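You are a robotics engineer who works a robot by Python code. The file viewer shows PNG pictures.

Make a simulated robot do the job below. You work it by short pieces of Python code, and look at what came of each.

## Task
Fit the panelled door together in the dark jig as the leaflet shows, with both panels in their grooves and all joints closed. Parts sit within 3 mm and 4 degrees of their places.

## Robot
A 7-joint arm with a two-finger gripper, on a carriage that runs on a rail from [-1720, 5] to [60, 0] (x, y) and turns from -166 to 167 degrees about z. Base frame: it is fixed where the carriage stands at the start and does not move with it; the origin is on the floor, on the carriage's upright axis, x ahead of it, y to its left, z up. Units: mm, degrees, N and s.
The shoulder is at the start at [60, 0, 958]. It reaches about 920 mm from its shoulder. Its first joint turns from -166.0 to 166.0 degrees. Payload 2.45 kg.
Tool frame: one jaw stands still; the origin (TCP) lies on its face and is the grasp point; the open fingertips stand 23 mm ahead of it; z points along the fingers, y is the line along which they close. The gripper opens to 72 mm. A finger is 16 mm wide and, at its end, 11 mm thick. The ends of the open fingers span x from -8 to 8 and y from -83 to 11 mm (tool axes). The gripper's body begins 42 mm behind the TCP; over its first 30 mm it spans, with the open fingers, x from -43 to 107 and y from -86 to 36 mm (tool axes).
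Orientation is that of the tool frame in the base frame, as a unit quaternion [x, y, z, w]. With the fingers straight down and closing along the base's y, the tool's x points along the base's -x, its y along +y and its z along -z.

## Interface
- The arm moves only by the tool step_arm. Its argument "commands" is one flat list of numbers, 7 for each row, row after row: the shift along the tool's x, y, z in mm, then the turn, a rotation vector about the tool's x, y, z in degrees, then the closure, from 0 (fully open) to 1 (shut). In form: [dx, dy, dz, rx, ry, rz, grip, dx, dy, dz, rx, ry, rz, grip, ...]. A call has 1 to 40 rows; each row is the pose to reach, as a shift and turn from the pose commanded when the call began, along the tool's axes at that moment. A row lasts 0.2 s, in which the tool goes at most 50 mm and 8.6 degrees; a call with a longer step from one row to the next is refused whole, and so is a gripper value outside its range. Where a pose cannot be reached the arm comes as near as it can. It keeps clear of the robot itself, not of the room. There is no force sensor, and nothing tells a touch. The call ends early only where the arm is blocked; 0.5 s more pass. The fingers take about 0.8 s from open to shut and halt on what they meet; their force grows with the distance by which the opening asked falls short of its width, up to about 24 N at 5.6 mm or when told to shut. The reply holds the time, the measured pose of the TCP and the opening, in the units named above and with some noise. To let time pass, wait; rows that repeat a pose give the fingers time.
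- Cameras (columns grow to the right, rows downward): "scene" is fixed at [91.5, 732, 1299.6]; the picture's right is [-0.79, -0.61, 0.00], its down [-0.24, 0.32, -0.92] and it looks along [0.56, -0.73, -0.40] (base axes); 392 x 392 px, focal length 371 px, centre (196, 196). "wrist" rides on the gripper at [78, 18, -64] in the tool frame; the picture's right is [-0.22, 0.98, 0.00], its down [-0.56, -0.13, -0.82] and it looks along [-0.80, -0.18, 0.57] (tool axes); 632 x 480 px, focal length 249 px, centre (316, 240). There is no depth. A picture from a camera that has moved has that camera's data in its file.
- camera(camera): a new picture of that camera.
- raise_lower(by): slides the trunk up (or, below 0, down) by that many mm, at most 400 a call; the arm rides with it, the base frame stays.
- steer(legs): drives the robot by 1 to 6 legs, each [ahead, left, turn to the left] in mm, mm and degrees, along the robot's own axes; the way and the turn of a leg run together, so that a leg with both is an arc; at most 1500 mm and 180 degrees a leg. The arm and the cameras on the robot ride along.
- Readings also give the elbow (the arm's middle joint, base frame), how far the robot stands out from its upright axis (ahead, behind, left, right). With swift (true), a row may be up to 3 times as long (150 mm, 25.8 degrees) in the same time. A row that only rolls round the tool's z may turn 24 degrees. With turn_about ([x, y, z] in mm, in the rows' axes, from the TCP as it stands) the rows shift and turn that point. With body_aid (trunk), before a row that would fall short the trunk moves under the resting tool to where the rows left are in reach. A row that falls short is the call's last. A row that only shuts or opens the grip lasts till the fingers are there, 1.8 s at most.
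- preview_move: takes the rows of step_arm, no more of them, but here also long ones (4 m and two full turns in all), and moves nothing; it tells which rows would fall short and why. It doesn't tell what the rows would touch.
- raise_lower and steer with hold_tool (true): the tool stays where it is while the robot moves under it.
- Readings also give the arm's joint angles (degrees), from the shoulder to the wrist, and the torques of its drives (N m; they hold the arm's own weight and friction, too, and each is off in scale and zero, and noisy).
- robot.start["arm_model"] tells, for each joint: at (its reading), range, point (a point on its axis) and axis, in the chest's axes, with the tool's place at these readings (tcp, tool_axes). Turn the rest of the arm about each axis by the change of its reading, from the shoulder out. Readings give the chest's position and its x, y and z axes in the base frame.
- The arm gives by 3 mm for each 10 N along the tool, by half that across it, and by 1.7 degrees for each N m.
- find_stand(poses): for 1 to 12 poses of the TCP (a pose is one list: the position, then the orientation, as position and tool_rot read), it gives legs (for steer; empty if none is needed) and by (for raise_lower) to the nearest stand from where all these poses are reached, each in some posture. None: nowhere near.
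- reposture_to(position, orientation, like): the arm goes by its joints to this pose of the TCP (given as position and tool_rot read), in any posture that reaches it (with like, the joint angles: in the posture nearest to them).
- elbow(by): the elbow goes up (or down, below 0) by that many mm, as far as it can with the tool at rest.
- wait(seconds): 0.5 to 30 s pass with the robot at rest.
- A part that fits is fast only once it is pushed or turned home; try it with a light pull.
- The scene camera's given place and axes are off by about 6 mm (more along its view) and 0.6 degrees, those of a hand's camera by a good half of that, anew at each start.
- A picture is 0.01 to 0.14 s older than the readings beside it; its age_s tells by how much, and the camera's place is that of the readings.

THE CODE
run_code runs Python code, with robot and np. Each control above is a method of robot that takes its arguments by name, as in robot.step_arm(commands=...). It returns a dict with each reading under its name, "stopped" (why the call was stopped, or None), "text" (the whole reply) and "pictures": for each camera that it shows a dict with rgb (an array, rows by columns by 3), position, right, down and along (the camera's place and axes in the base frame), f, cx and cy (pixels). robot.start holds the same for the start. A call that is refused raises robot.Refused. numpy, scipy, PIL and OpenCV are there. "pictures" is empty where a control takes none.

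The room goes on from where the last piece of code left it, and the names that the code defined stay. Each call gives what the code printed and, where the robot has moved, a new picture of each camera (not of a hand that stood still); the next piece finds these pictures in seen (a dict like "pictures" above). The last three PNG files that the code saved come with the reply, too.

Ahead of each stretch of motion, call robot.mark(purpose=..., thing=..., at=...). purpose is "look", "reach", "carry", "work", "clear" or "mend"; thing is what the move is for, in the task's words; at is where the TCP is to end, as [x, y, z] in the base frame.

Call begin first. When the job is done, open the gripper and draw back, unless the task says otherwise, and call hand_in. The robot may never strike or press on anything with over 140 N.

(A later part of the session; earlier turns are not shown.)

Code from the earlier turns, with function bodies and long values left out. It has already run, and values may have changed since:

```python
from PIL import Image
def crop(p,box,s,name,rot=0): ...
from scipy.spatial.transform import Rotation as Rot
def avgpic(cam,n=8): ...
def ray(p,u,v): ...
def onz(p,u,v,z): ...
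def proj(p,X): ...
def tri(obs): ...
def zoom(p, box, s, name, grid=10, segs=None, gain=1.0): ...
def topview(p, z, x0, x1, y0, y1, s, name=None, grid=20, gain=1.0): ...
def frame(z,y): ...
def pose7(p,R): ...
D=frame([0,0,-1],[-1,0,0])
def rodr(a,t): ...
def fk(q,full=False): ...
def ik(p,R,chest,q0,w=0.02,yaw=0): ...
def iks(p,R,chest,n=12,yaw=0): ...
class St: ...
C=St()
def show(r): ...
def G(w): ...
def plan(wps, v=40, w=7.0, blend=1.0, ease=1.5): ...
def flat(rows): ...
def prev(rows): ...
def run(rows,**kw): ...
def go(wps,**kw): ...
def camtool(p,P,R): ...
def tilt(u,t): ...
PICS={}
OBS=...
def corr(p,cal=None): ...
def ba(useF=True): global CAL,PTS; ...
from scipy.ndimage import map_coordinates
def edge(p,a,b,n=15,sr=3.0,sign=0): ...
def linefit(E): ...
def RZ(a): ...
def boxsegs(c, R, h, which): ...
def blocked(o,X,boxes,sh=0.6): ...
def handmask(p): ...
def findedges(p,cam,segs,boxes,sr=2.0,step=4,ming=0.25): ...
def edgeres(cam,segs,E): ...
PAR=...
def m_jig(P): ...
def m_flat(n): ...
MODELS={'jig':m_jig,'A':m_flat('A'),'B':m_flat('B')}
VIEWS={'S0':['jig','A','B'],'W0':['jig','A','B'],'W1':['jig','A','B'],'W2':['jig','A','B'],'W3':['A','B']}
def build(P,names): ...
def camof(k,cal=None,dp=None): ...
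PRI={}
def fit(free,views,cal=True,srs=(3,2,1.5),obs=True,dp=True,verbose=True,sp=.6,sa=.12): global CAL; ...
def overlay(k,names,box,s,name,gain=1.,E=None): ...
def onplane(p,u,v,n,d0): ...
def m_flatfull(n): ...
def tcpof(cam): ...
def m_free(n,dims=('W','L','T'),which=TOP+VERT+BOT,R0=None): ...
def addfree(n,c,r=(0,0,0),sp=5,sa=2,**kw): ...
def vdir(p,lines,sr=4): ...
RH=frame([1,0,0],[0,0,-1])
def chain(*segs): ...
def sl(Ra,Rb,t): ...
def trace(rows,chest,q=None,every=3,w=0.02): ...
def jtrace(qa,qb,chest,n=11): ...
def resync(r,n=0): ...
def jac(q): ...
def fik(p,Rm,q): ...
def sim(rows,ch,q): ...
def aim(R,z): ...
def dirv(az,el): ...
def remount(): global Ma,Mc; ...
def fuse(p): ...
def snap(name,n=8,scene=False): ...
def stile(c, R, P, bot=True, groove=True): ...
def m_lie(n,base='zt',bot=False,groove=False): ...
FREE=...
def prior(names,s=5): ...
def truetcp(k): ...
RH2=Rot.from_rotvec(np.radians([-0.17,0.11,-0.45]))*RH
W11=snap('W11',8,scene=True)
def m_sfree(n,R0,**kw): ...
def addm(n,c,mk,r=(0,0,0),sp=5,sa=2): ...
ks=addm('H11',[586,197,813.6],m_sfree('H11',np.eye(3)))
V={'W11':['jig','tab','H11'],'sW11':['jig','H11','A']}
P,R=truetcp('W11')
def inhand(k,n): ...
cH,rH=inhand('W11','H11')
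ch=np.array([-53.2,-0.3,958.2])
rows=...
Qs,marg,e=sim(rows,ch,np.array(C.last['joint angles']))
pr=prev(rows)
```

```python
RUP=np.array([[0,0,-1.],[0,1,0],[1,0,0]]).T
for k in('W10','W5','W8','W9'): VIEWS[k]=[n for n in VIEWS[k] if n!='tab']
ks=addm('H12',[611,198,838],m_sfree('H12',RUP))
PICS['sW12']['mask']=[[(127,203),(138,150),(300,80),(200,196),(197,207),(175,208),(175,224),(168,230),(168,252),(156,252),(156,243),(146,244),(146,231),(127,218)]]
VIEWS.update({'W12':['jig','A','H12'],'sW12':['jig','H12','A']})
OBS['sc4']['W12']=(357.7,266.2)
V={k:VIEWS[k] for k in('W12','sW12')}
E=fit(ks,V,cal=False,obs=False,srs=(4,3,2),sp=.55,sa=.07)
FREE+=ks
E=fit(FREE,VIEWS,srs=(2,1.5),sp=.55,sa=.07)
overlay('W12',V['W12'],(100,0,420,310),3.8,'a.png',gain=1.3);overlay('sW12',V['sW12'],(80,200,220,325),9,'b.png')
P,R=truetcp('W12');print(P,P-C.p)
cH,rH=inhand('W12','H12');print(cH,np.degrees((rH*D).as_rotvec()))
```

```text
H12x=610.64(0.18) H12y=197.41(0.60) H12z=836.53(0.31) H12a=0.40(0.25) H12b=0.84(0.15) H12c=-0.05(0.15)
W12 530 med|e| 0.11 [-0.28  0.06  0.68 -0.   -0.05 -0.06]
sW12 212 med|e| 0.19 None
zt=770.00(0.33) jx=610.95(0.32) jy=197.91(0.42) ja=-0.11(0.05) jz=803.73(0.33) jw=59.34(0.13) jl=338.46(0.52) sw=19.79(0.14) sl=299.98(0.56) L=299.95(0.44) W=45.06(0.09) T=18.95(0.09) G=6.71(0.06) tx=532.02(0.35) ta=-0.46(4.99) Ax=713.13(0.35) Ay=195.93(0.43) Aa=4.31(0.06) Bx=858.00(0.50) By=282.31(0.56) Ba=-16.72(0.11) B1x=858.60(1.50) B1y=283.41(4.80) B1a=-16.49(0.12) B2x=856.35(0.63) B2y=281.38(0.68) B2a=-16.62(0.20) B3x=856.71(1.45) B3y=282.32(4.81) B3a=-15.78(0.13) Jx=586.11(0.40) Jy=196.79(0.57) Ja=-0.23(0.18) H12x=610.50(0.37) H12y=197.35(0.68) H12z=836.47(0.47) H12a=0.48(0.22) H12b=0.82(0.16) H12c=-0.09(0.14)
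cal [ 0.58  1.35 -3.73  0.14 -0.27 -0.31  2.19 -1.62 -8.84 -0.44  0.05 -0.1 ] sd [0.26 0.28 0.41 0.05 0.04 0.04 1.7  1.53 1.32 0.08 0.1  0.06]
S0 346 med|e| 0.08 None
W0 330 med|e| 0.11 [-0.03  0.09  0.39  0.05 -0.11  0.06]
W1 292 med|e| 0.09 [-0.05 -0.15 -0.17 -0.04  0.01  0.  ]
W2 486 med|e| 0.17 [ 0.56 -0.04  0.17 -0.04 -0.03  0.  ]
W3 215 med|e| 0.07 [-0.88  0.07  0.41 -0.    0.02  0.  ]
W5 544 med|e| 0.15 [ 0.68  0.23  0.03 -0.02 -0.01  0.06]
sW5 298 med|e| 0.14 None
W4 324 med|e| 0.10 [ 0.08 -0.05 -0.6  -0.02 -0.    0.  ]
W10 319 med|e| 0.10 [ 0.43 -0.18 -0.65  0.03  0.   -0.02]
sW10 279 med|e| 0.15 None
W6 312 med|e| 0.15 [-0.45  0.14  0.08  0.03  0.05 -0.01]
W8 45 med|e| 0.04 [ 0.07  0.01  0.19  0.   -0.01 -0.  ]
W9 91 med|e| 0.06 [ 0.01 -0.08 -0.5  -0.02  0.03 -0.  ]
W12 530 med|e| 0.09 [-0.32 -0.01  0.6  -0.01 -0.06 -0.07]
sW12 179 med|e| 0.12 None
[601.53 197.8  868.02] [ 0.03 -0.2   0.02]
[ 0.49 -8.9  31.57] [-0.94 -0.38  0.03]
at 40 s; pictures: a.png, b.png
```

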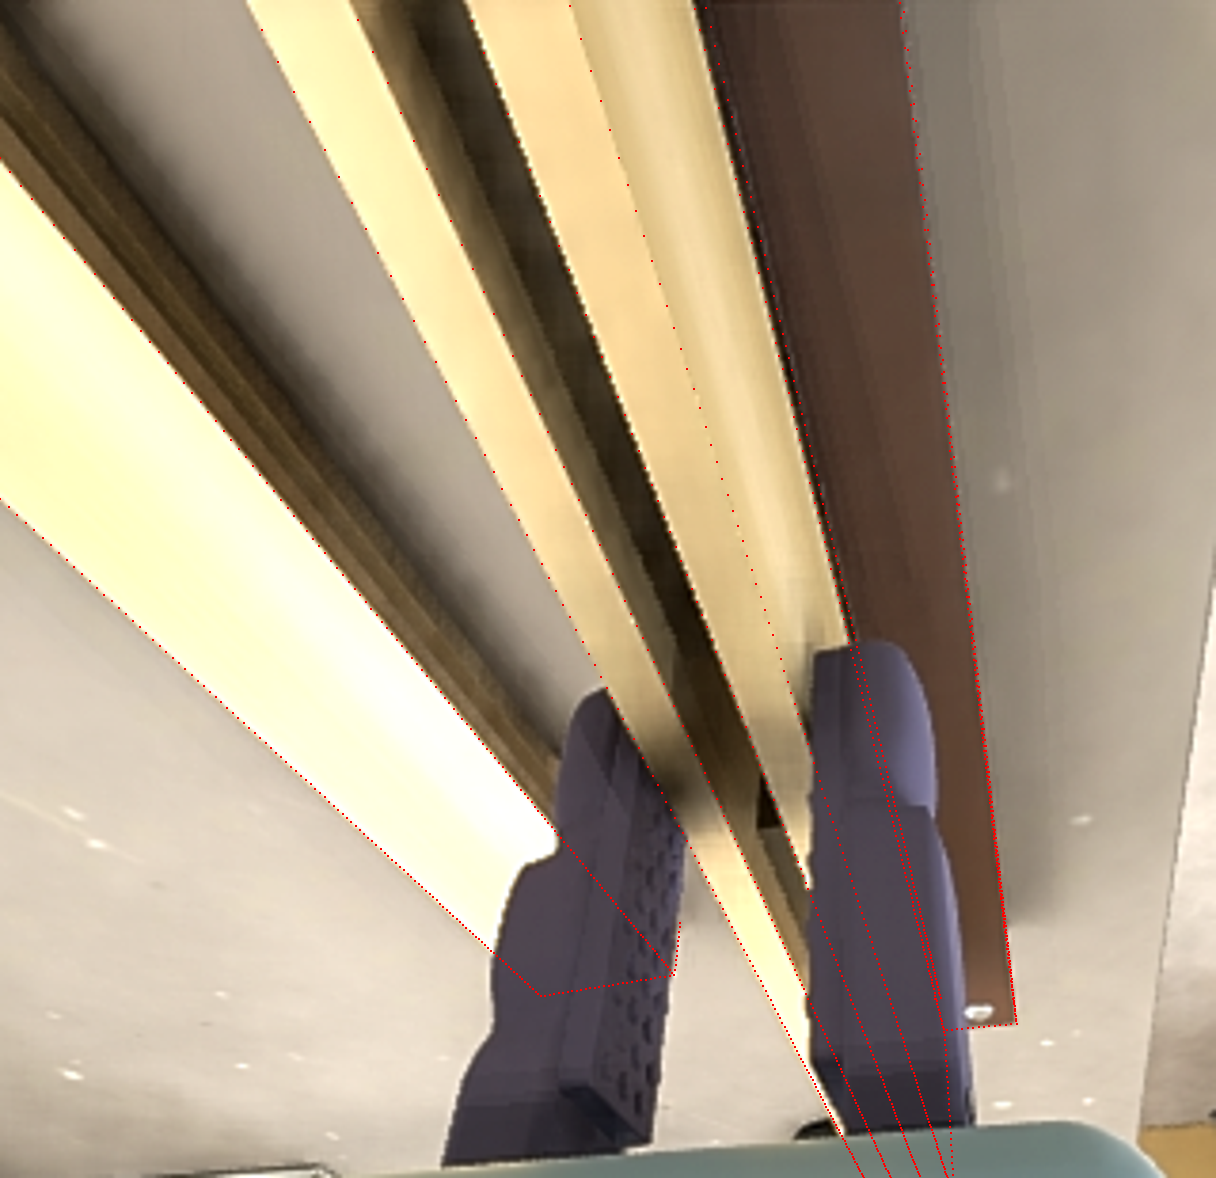

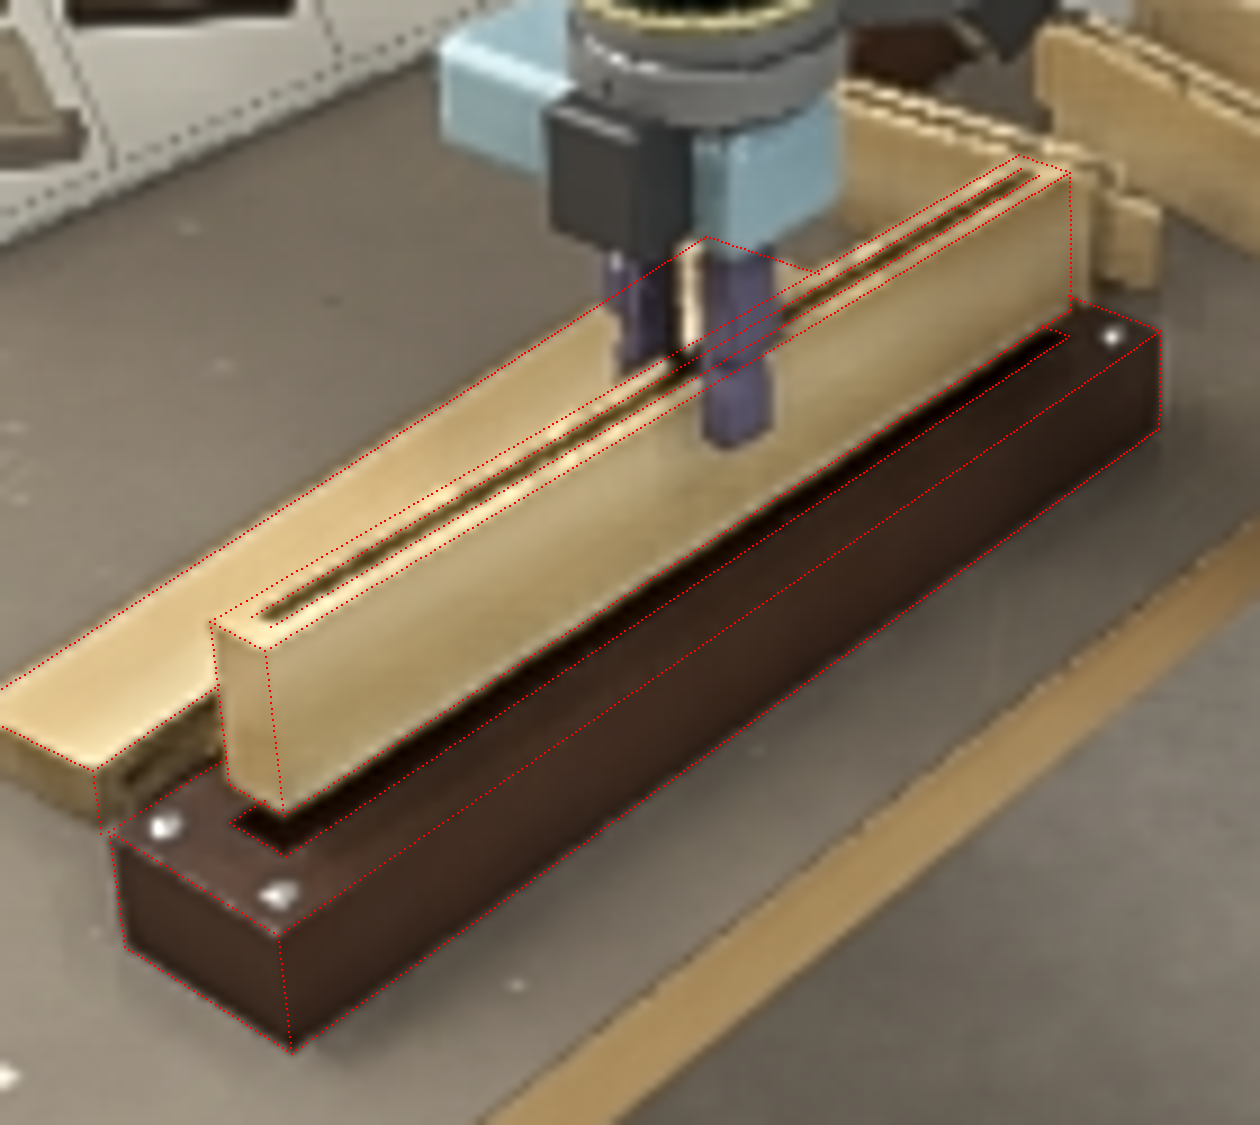

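```python
def RV(a): return Rot.from_rotvec(np.radians(a))
def moveobj(n,c,r,k=None):
    # command that takes the held thing from its fitted pose to (c, r)
    c0=np.array([PAR[n+a] for a in'xyz']);R0_=RV([PAR[n+a] for a in'abc']);dR=RV(r)*R0_.inv()
    P0,Rc=PICS[k]['cmd'] if k else (C.p,C.R)
    return np.array(c,float)+dR.apply(P0-c0),dR*Rc
p,R=moveobj('H12',[610.95,198.9,830.2],[1.0,0.2,-0.11]);print(p)
r=go([(p,R,1,4)],ease=1.5)
W13=snap('W13',10,scene=True)
def shiftmask(src,dst):
    d=proj(camof(src),PICS[dst]['cmd'][0])-proj(camof(src),PICS[src]['cmd'][0]);PICS[dst]['mask']=[(np.array(m)+d).tolist() for m in PICS[src]['mask']]
shiftmask('sW12','sW13')
ks=addm('H13',[610.95,198.9,830.2],m_sfree('H13',RUP),r=[1.0,0.2,-0.11],sp=1.5,sa=.4)
V={'W13':['jig','A','H13'],'sW13':['jig','H13','A']}
E=fit(ks,V,cal=False,obs=False,srs=(3,2,1.5),sp=.55,sa=.07)
P,R=truetcp('W13');print(P,P-C.p);c_,r_=inhand('W13','H13');print(c_,np.degrees((r_*D).as_rotvec()))
overlay('W13',V['W13'],(240,0,380,180),7,'a.png',gain=1.3);zoom(PICS['sW13'],(80,200,220,325),9,'b.png',grid=0)
```

```text
[601.61 199.27 861.64]
t 41.3 pos [600.5, 199.7, 861.6] err [-1.11  0.43 -0.04] rerr [-0.04  0.13 -0.05] w 18.4 stopped None
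 q [-34.0, 53.2, -29.8, 73.9, 8.5, 69.9, -108.9] tau [0.1, -40.04, -2.7, -8.79, 0.08, -0.13, -0.01] chest [-54.2, -0.8, 959.0] elbow [302.4, 174.5, 1175.8]
W13 tcp-cmd [-0.56 -0.15  0.56] [-0.06  0.1  -0.01]
H13x=610.59(0.15) H13y=199.82(0.39) H13z=830.66(0.26) H13a=1.03(0.15) H13b=0.31(0.13) H13c=0.04(0.10)
W13 563 med|e| 0.10 [ 0.4  -0.04 -0.24 -0.03 -0.04 -0.02]
sW13 189 med|e| 0.11 None
[601.46 199.07 861.96] [-0.16 -0.19  0.32]
[-0.52 -8.83 31.39] [-0.88 -0.59 -0.09]
at 41 s; pictures: scene, wrist, a.png, b.png
```

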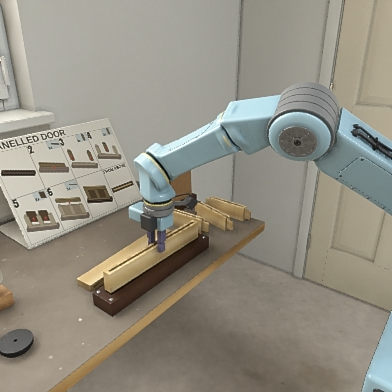

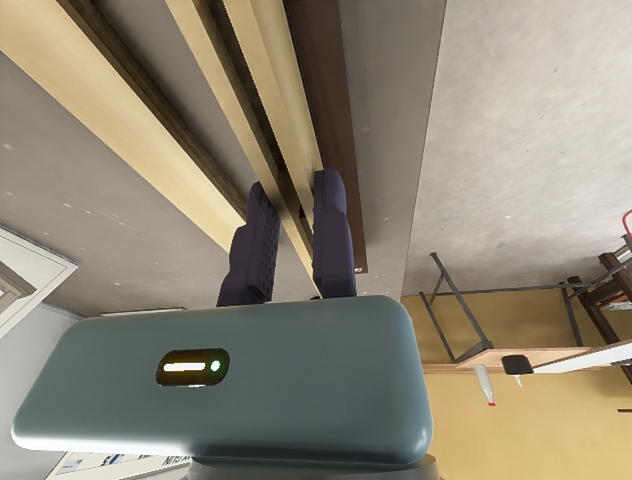

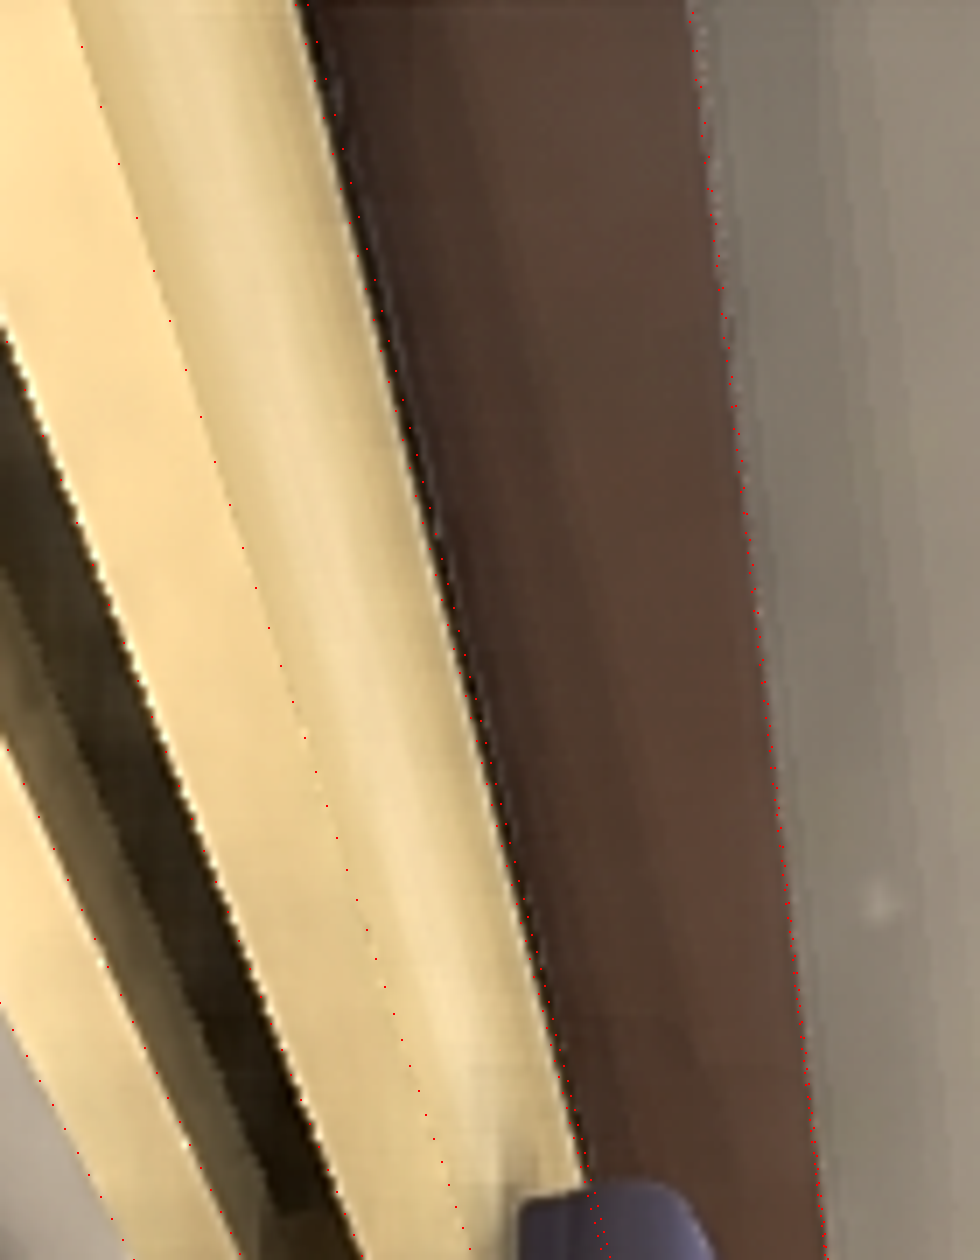

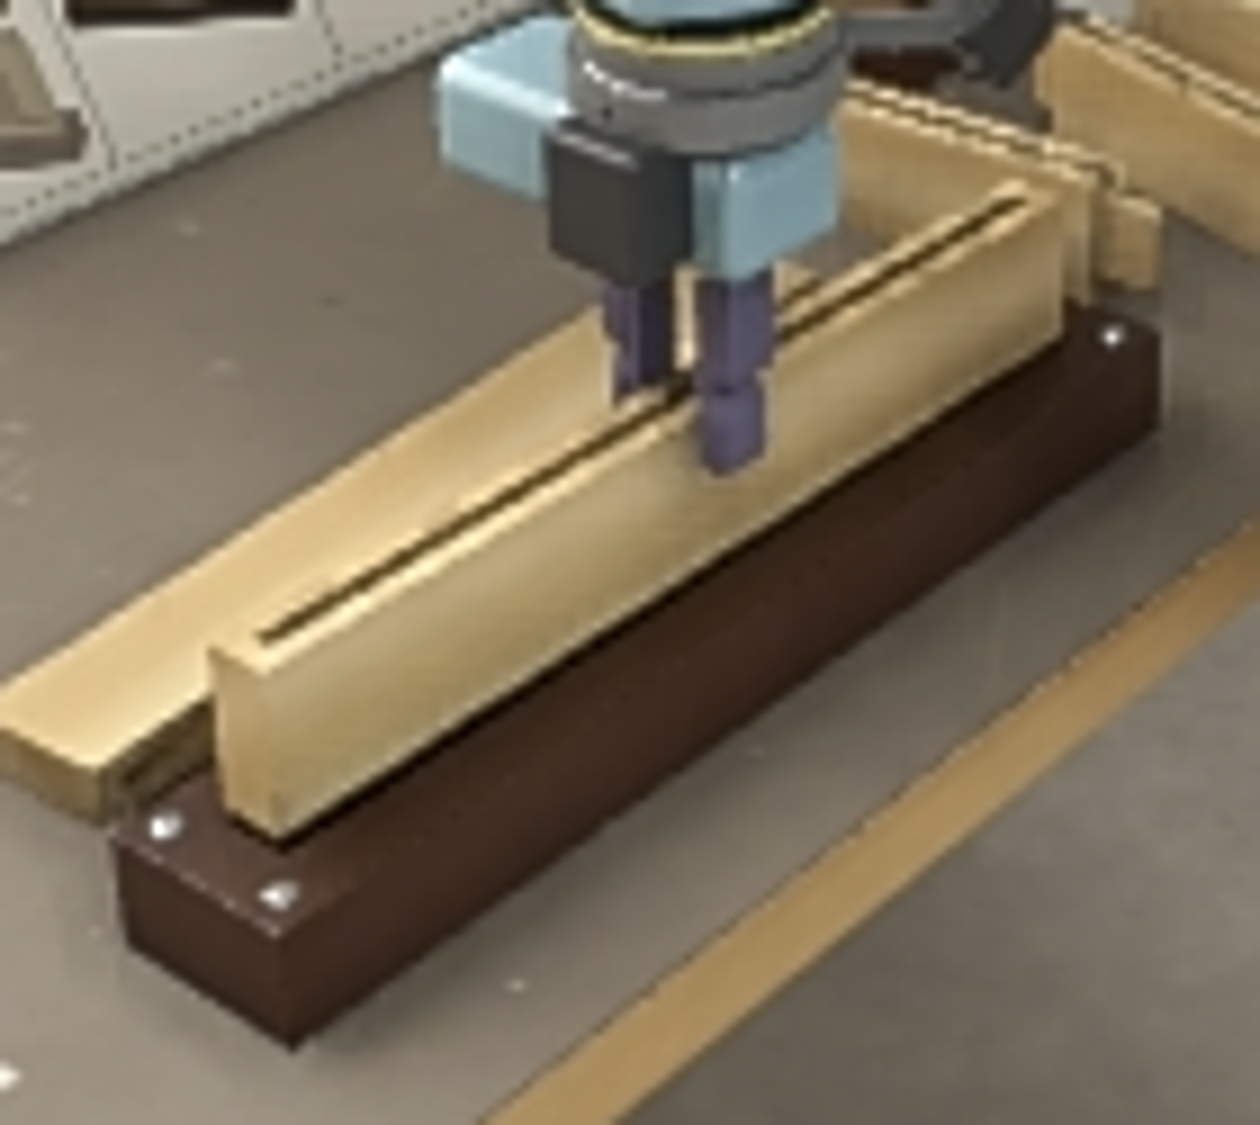

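```python
robot.mark(purpose='work',thing='first stile',at=[601.6,198,835])
r=go([(C.p+[0.1,0,-5],None,1,2.5)],ease=1.5)
W14=snap('W14',10,scene=True);shiftmask('sW12','sW14')
ks=addm('H14',[610.8,199.5,825.6],m_sfree('H14',RUP),r=[1.0,0.2,-0.05],sp=1.5,sa=.5)
V={'W14':['jig','A','H14'],'sW14':['jig','H14','A']}
E=fit(ks,V,cal=False,obs=False,srs=(3,2,1.5),sp=.55,sa=.07)
P,R=truetcp('W14');print(P,P-C.p);c_,r_=inhand('W14','H14');print(c_,np.degrees((r_*D).as_rotvec()))
def side(ps,box,s,name,gain=1.):
    im=np.hstack([np.clip(p['rgb'][box[1]:box[3],box[0]:box[2]]*float(gain),0,255).astype(np.uint8) for p in ps])
    Image.fromarray(im).resize((int(im.shape[1]*s),int(im.shape[0]*s)),Image.BICUBIC).save(name)
side([W13,W14],(240,0,350,180),6,'a.png',1.5);zoom(PICS['sW14'],(80,200,220,325),9,'b.png',grid=0)
```

```text
t 42.3 pos [601.6, 200.9, 857.7] err [-0.11  1.63  1.06] rerr [-0.36 -0.03  0.03] w 18.4 stopped None
 q [-34.1, 53.6, -29.8, 73.8, 8.6, 69.4, -108.6] tau [0.63, -37.3, -2.14, -7.46, 0.25, -0.09, -0.06] chest [-54.4, -0.9, 959.1] elbow [302.1, 177.9, 1172.6]
W14 tcp-cmd [0.06 1.03 0.91] [-0.37 -0.05  0.03]
H14x=611.22(0.15) H14y=199.97(0.34) H14z=826.22(0.26) H14a=0.20(0.16) H14b=-0.13(0.14) H14c=0.03(0.10)
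W14 541 med|e| 0.08 [ 0.18 -0.07 -0.13 -0.02 -0.01 -0.03]
sW14 208 med|e| 0.09 None
[601.95 200.22 857.42] [0.24 0.96 0.78]
[ 0.32 -8.9  31.3 ] [-0.55 -0.08 -0.06]
at 42 s; pictures: scene, wrist, a.png, b.png
```

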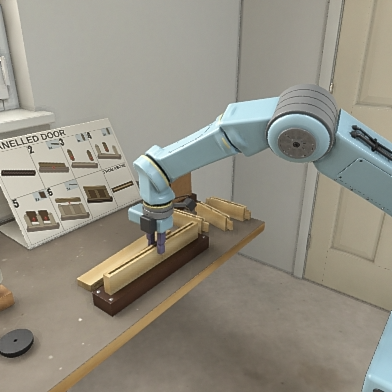

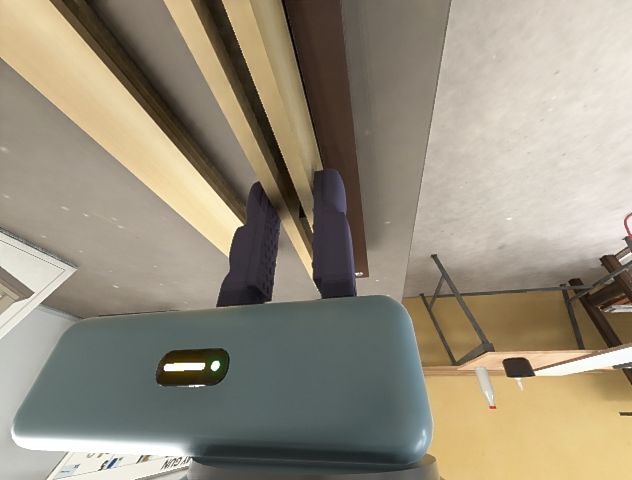

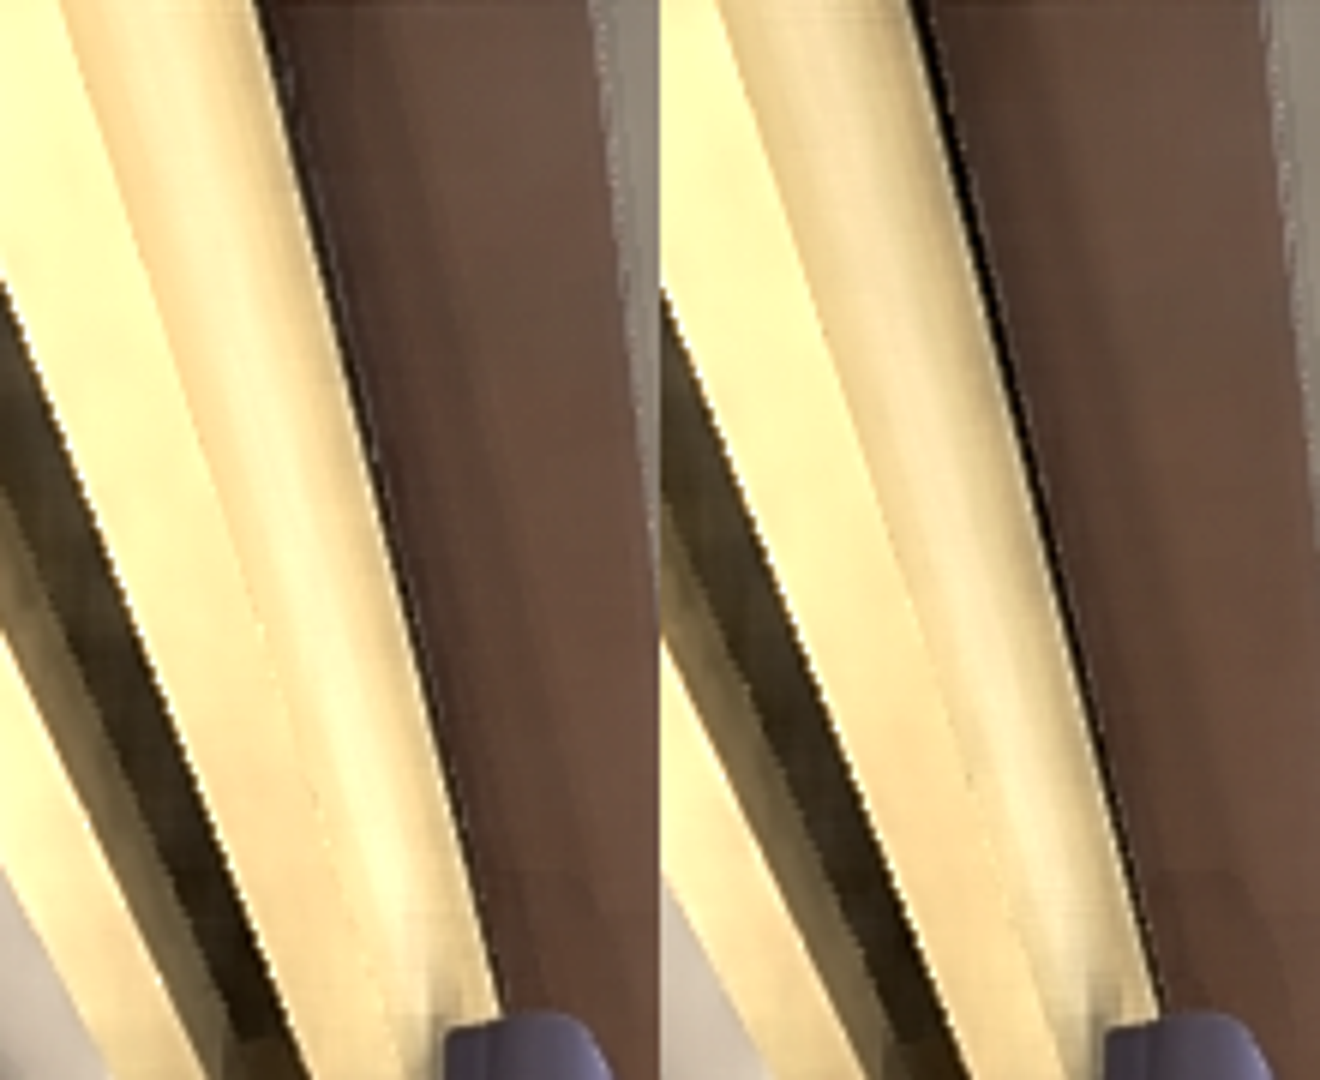

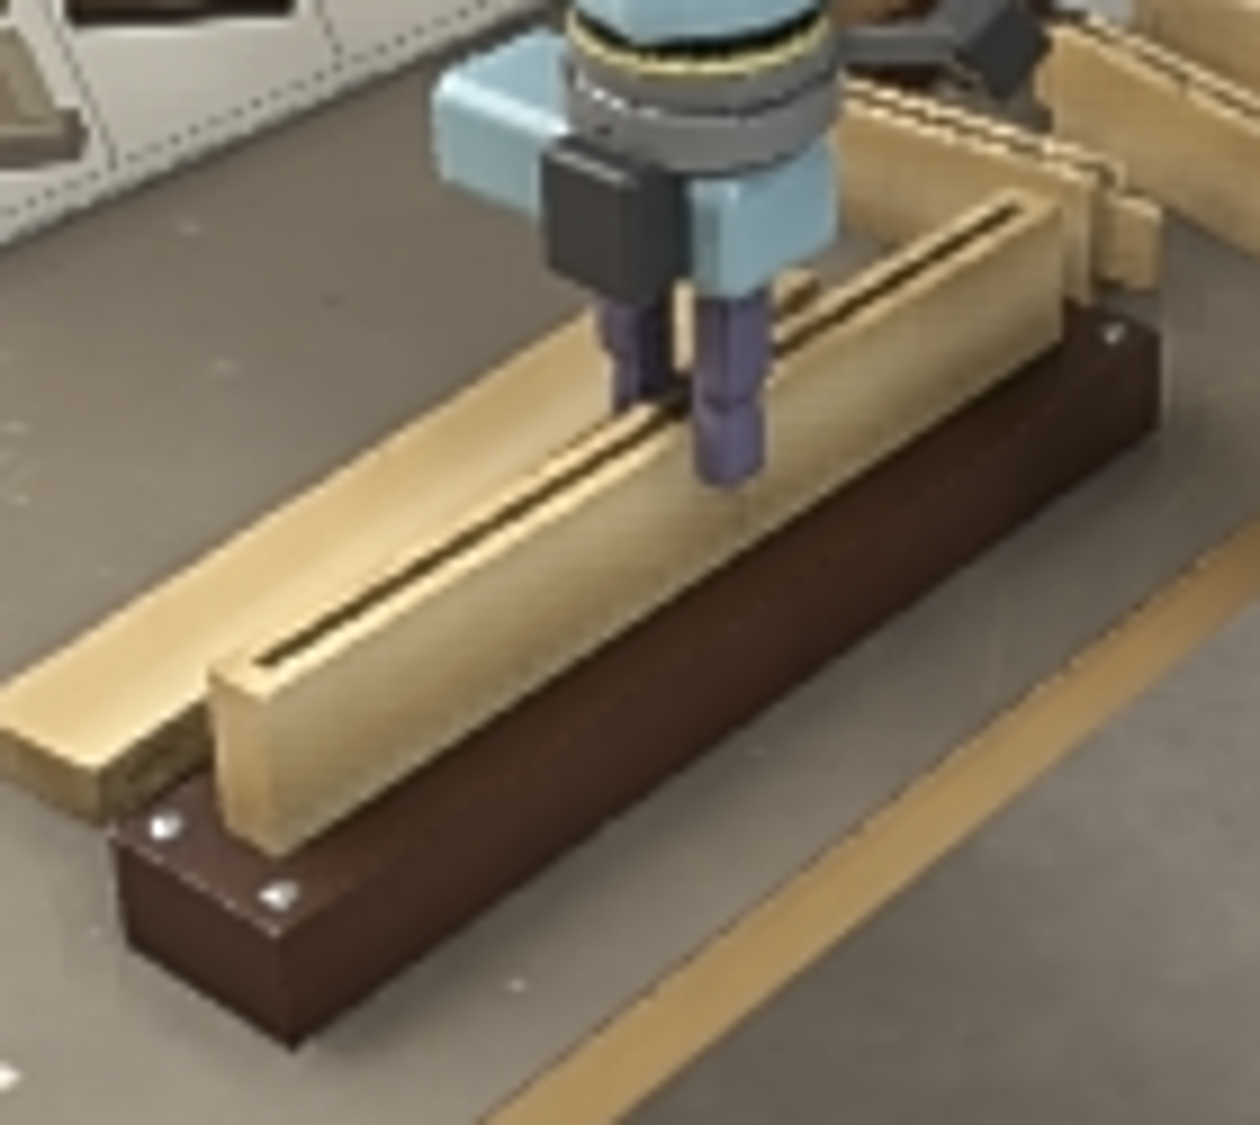

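```python
def gapscan(k,z,xs=(598,604),ys=(150,170,190,215)):
    cam=camof(k);im=PICS[k]['rgb'].astype(float).mean(2)
    x=np.arange(xs[0],xs[1]+.01,.25);print('x   ',' '.join('%5.1f'%a for a in x[::1]))
    for y in ys:
        X=np.stack(np.meshgrid(x,np.arange(y-8,y+8,.5),indexing='ij'),-1);X=np.concatenate([X,np.full(X.shape[:2]+(1,),z)],-1)
        q=proj(cam,X)-.5;print(y,' ',' '.join('%5.0f'%a for a in map_coordinates(im,[q[...,1],q[...,0]],order=1).mean(1)))
gapscan('W14',803.73,(599,603.5),(165,185,210,240));gapscan('W13',803.73,(599,603.5),(165,185,210,240));gapscan('W12',803.73,(599,603.5),(165,185,210,240))
gapscan('W2',803.73,(598.5,603),(80,150,250));gapscan('W2',803.73,(618.5,623),(80,150,250));gapscan('W5',803.73,(598.5,603),(100,130,170));gapscan('W5',803.73,(618.5,623),(100,130,170))
```

```text
x    599.0 599.2 599.5 599.8 600.0 600.2 600.5 600.8 601.0 601.2 601.5 601.8 602.0 602.2 602.5 602.8 603.0 603.2 603.5
165      38    38    38    36    36    38    41    35    17    10    23    56    95   113   111   107   107   109   112
185      39    39    38    37    37    38    40    35    22    17    30    59    96   117   118   113   111   111   113
210      40    40    39    39    40    42    44    42    34    30    38    60    91   112   115   111   108   107   107
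240      63    62    61    60    60    59    58    58    58    57    57    56    56    56    55    55    54    53    53
x    599.0 599.2 599.5 599.8 600.0 600.2 600.5 600.8 601.0 601.2 601.5 601.8 602.0 602.2 602.5 602.8 603.0 603.2 603.5
165      37    35    33    32    33    37    40    34    26    33    62   105   132   132   127   125   126   128   130
185      37    35    34    34    34    37    39    34    28    35    60    98   128   136   132   128   128   128   129
210      39    38    38    39    39    40    40    37    34    37    55    86   116   132   133   130   127   125   124
240      60    60    59    59    58    58    58    57    57    57    56    56    55    55    55    54    54    53    52
x    599.0 599.2 599.5 599.8 600.0 600.2 600.5 600.8 601.0 601.2 601.5 601.8 602.0 602.2 602.5 602.8 603.0 603.2 603.5
165      39    39    37    34    33    36    41    41    34    25    23    35    64   109   142   146   139   135   135
185      40    38    36    34    34    36    39    39    34    27    26    37    64   104   138   149   145   140   137
210      41    41    40    40    41    43    46    47    42    35    33    41    62    95   127   143   145   141   137
240      59    58    58    58    57    57    57    57    56    56    56    55    55    54    54    53    53    52    51
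x    598.5 598.8 599.0 599.2 599.5 599.8 600.0 600.2 600.5 600.8 601.0 601.2 601.5 601.8 602.0 602.2 602.5 602.8 603.0
80      76    76    75    76    78    83    94   103   101    87    68    54    49    51    57    61    59    51    45
150      76    75    76    76    78    81    88    95   101    97    87    72    60    53    53    56    57    54    50
250      77    77    77    77    78    79    82    87    91    94    94    90    84    76    70    66    63    61    58
x    618.5 618.8 619.0 619.2 619.5 619.8 620.0 620.2 620.5 620.8 621.0 621.2 621.5 621.8 622.0 622.2 622.5 622.8 623.0
80      27    26    26    29    34    42    53    63    70    75    78    80    81    81    81    81    81    81    81
150      27    27    28    31    39    50    64    79    90    95    94    89    85    82    81    81    81    81    82
250      28    27    27    29    32    37    44    53    62    70    76    80    82    82    82    82    82    82    82
x    598.5 598.8 599.0 599.2 599.5 599.8 600.0 600.2 600.5 600.8 601.0 601.2 601.5 601.8 602.0 602.2 602.5 602.8 603.0
100     152   152   152   152   152   153   157   160   129    64    16     2     2     3     3     3     4     4     5
130     155   155   155   154   155   158   163   161   138    92    45    16     9    11    14    16    18    20    23
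170     145   145   146   147   149   153   157   157   142   113    78    48    28    20    20    23    26    28    29
x    618.5 618.8 619.0 619.2 619.5 619.8 620.0 620.2 620.5 620.8 621.0 621.2 621.5 621.8 622.0 622.2 622.5 622.8 623.0
100      26    27    27    28    29    29    29    30    42    64    85   113   152   171   170   167   167   168   170
130      26    26    27    27    27    26    25    26    32    46    74   110   149   176   180   178   175   174   174
170      42    42    43    42    42    40    40    42    50    65    87   114   142   164   177   180   179   177   175
at 42 s; pictures: none, as the robot has not moved
```

```python
p0=C.p.copy()
r=run([(p0+[-0.4,0,0.3],C.R,1),(p0+[-0.7,0,0.3],C.R,1),(p0+[-0.7,0,0.0],C.R,1),(p0+[-0.7,-0.8,-0.2],C.R,1),(p0+[-0.7,-1.6,-0.5],C.R,1),(p0+[-0.7,-1.9,-1.2],C.R,1)])
def stilefit(k,c,r,R0=RUP,extra=('jig','A'),src='sW12',sp=1.5,sa=.5):
    n='H'+k[1:];shiftmask(src,'s'+k)
    ks=addm(n,c,m_sfree(n,R0),r=r,sp=sp,sa=sa)
    V={k:list(extra)+[n],'s'+k:list(extra)+[n]}
    fit(ks,V,cal=False,obs=False,srs=(3,2,1.5),sp=.55,sa=.07)
    P,R=truetcp(k);c_,r_=inhand(k,n);print('true-cmd',P-C.p,'in hand',c_,np.degrees((r_*D).as_rotvec()))
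W15=snap('W15',10,scene=True);stilefit('W15',[610.6,198,824.5],[.8,0,0])
gapscan('W15',803.73,(599,603.5),(165,185,210))
zoom(PICS['sW15'],(80,200,220,325),9,'b.png',grid=0)
```

```text
t 43.8 pos [600.8, 197.6, 854.2] err [-0.21  0.23 -1.24] rerr [0.12 0.29 0.03] w 18.4 stopped None
 q [-33.6, 53.5, -29.3, 74.3, 9.1, 69.0, -109.0] tau [-0.2, -39.69, -2.86, -8.78, -0.12, -0.13, -0.04] chest [-54.3, -0.9, 959.0] elbow [302.2, 178.2, 1173.1]
W15 tcp-cmd [ 0.25  0.57 -0.3 ] [0.13 0.19 0.01]
H15x=610.76(0.28) H15y=198.34(0.44) H15z=823.94(0.31) H15a=1.05(0.16) H15b=-0.07(0.42) H15c=0.02(0.12)
W15 594 med|e| 0.10 [ 0.33  0.06 -0.02 -0.01 -0.05 -0.06]
sW15 193 med|e| 0.11 None
true-cmd [ 0.58  0.62 -0.32] in hand [-0.01 -8.91 31.25] [-0.41 -0.4  -0.09]
x    599.0 599.2 599.5 599.8 600.0 600.2 600.5 600.8 601.0 601.2 601.5 601.8 602.0 602.2 602.5 602.8 603.0 603.2 603.5
165      37    36    35    33    32    34    37    43    64    87    92    90    91    93    98   103   108   113   117
185      38    37    36    34    33    34    37    45    63    90   103   102   100   100   101   104   108   113   117
210      41    40    39    38    38    38    40    45    54    69    82    85    84    84    84    85    86    87    89
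at 44 s; pictures: scene, wrist, b.png
```

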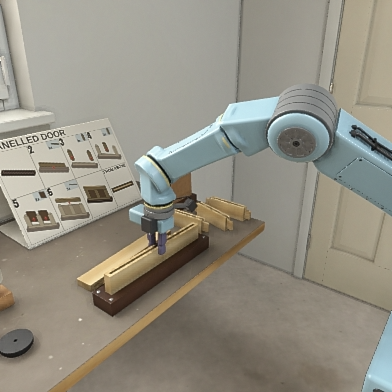

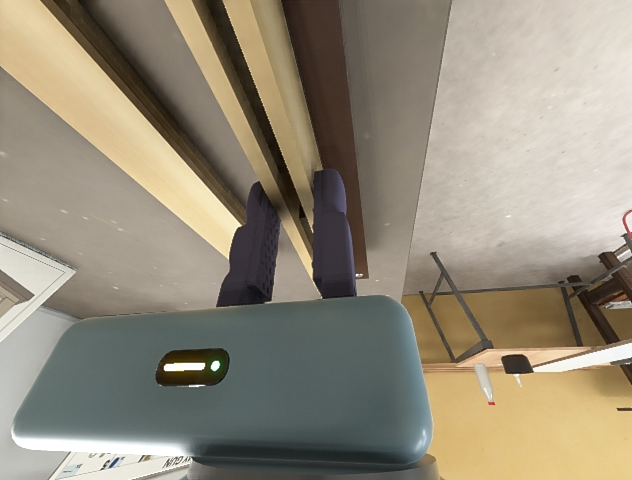

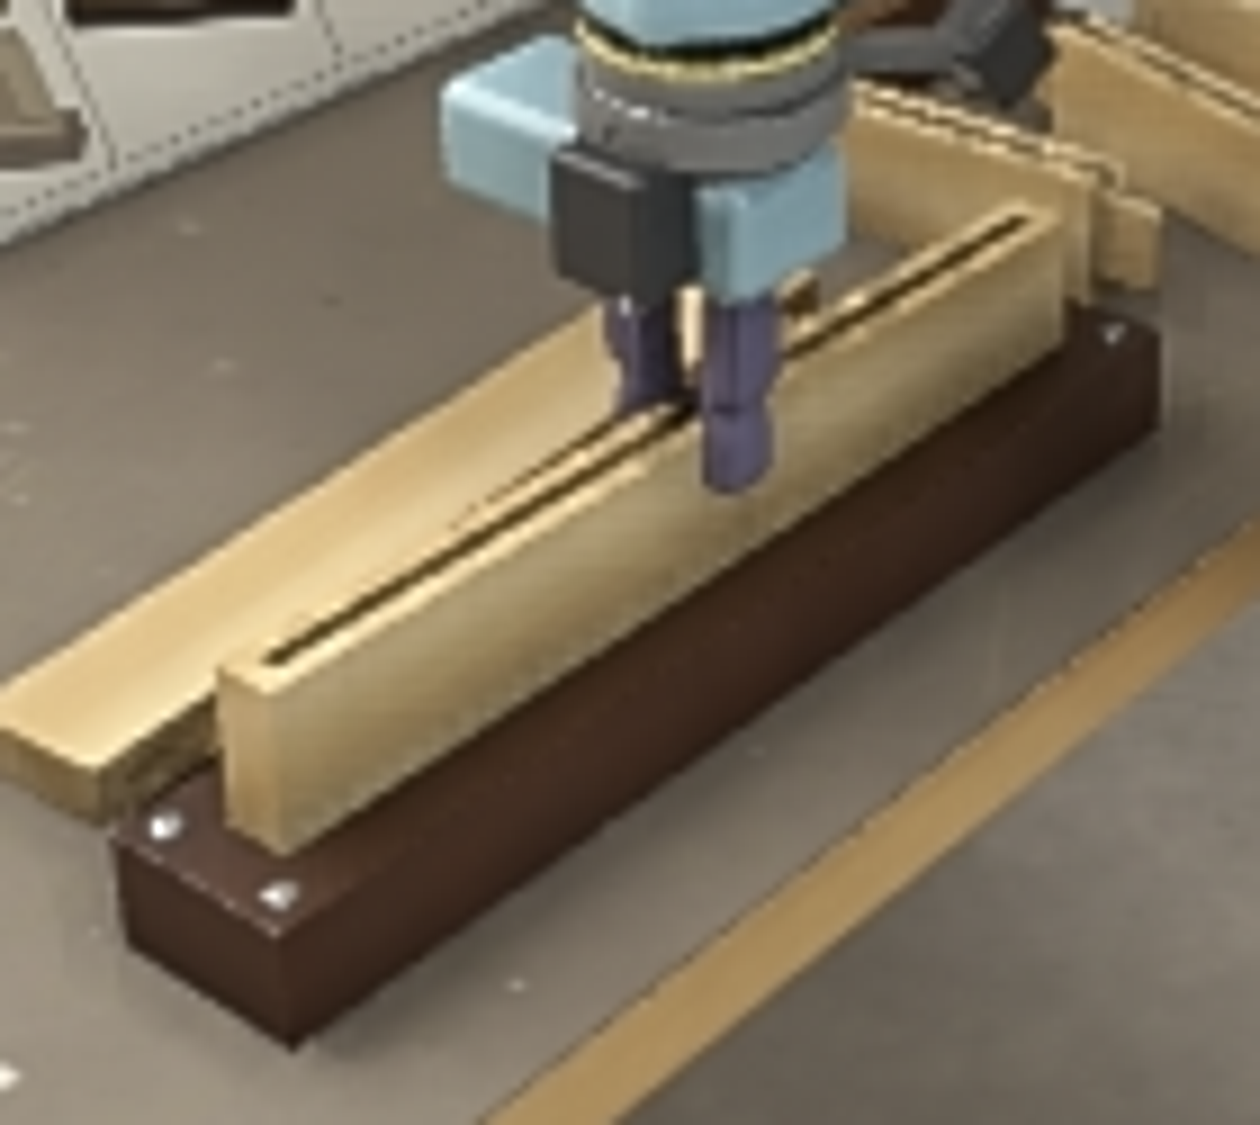

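```python
p,R=moveobj('H15',[610.85,197.5,819.5],[0.05,-0.05,-0.05])
r=go([(C.p+[0,-0.7,0],None,1,1.5),(p,R,1,2.5)],ease=1.2)
W16=snap('W16',6,scene=True);stilefit('W16',[610.8,198,819.5],[0,0,0])
```

```text
t 44.8 pos [600.9, 198.2, 849.5] err [-0.21  1.11 -1.51] rerr [0.07 0.03 0.02] w 18.4 stopped None
 q [-34.1, 54.0, -29.8, 74.5, 8.8, 68.3, -108.2] tau [-0.55, -40.42, -2.98, -9.02, -0.1, -0.15, 0.02] chest [-54.2, -0.8, 959.0] elbow [303.0, 178.9, 1172.7]
W16 tcp-cmd [ 0.15  0.28 -1.57] [ 0.12  0.01 -0.03]
H16x=610.42(0.29) H16y=197.25(0.45) H16z=819.34(0.41) H16a=1.29(0.19) H16b=-0.12(0.45) H16c=-0.13(0.11)
W16 455 med|e| 0.08 [-0.   -0.08  0.83 -0.02 -0.02 -0.03]
sW16 181 med|e| 0.11 None
true-cmd [ 0.15  0.2  -0.74] in hand [-0.19 -8.83 31.03] [-0.49 -1.66 -0.02]
at 45 s; pictures: scene, wrist
```

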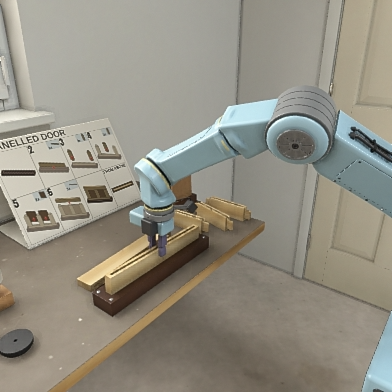

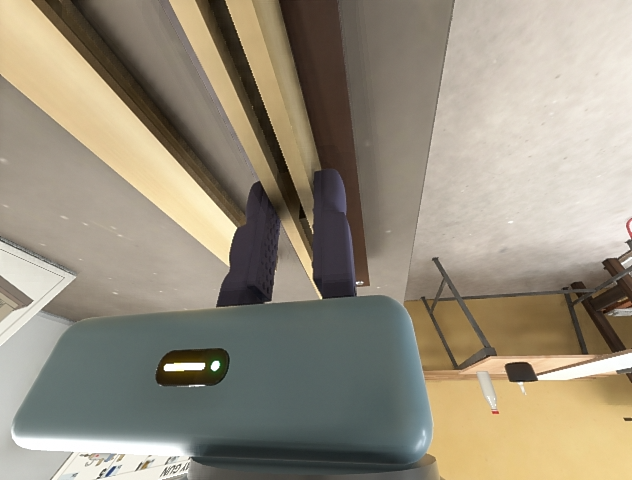

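```python
stilefit('W16',[610.7,197.5,819.5],[1.3,0,0],sa=1.5)
overlay('W16',['jig','A','H16'],(100,0,420,310),3.2,'a.png',gain=1.3);overlay('sW16',['jig','H16'],(80,200,220,325),9,'b.png')
side([PICS['sW15'],PICS['sW16']],(90,255,140,310),12,'c.png')
```

```text
H16x=610.62(0.43) H16y=197.37(0.50) H16z=819.01(0.37) H16a=1.67(0.16) H16b=-0.18(0.77) H16c=-0.04(0.11)
W16 591 med|e| 0.08 [ 0.11 -0.07  0.74 -0.   -0.01 -0.01]
sW16 184 med|e| 0.11 None
true-cmd [ 0.26  0.21 -0.84] in hand [-0.29 -8.91 31.25] [-0.42 -2.03 -0.09]
at 45 s; pictures: a.png, b.png, c.png
```

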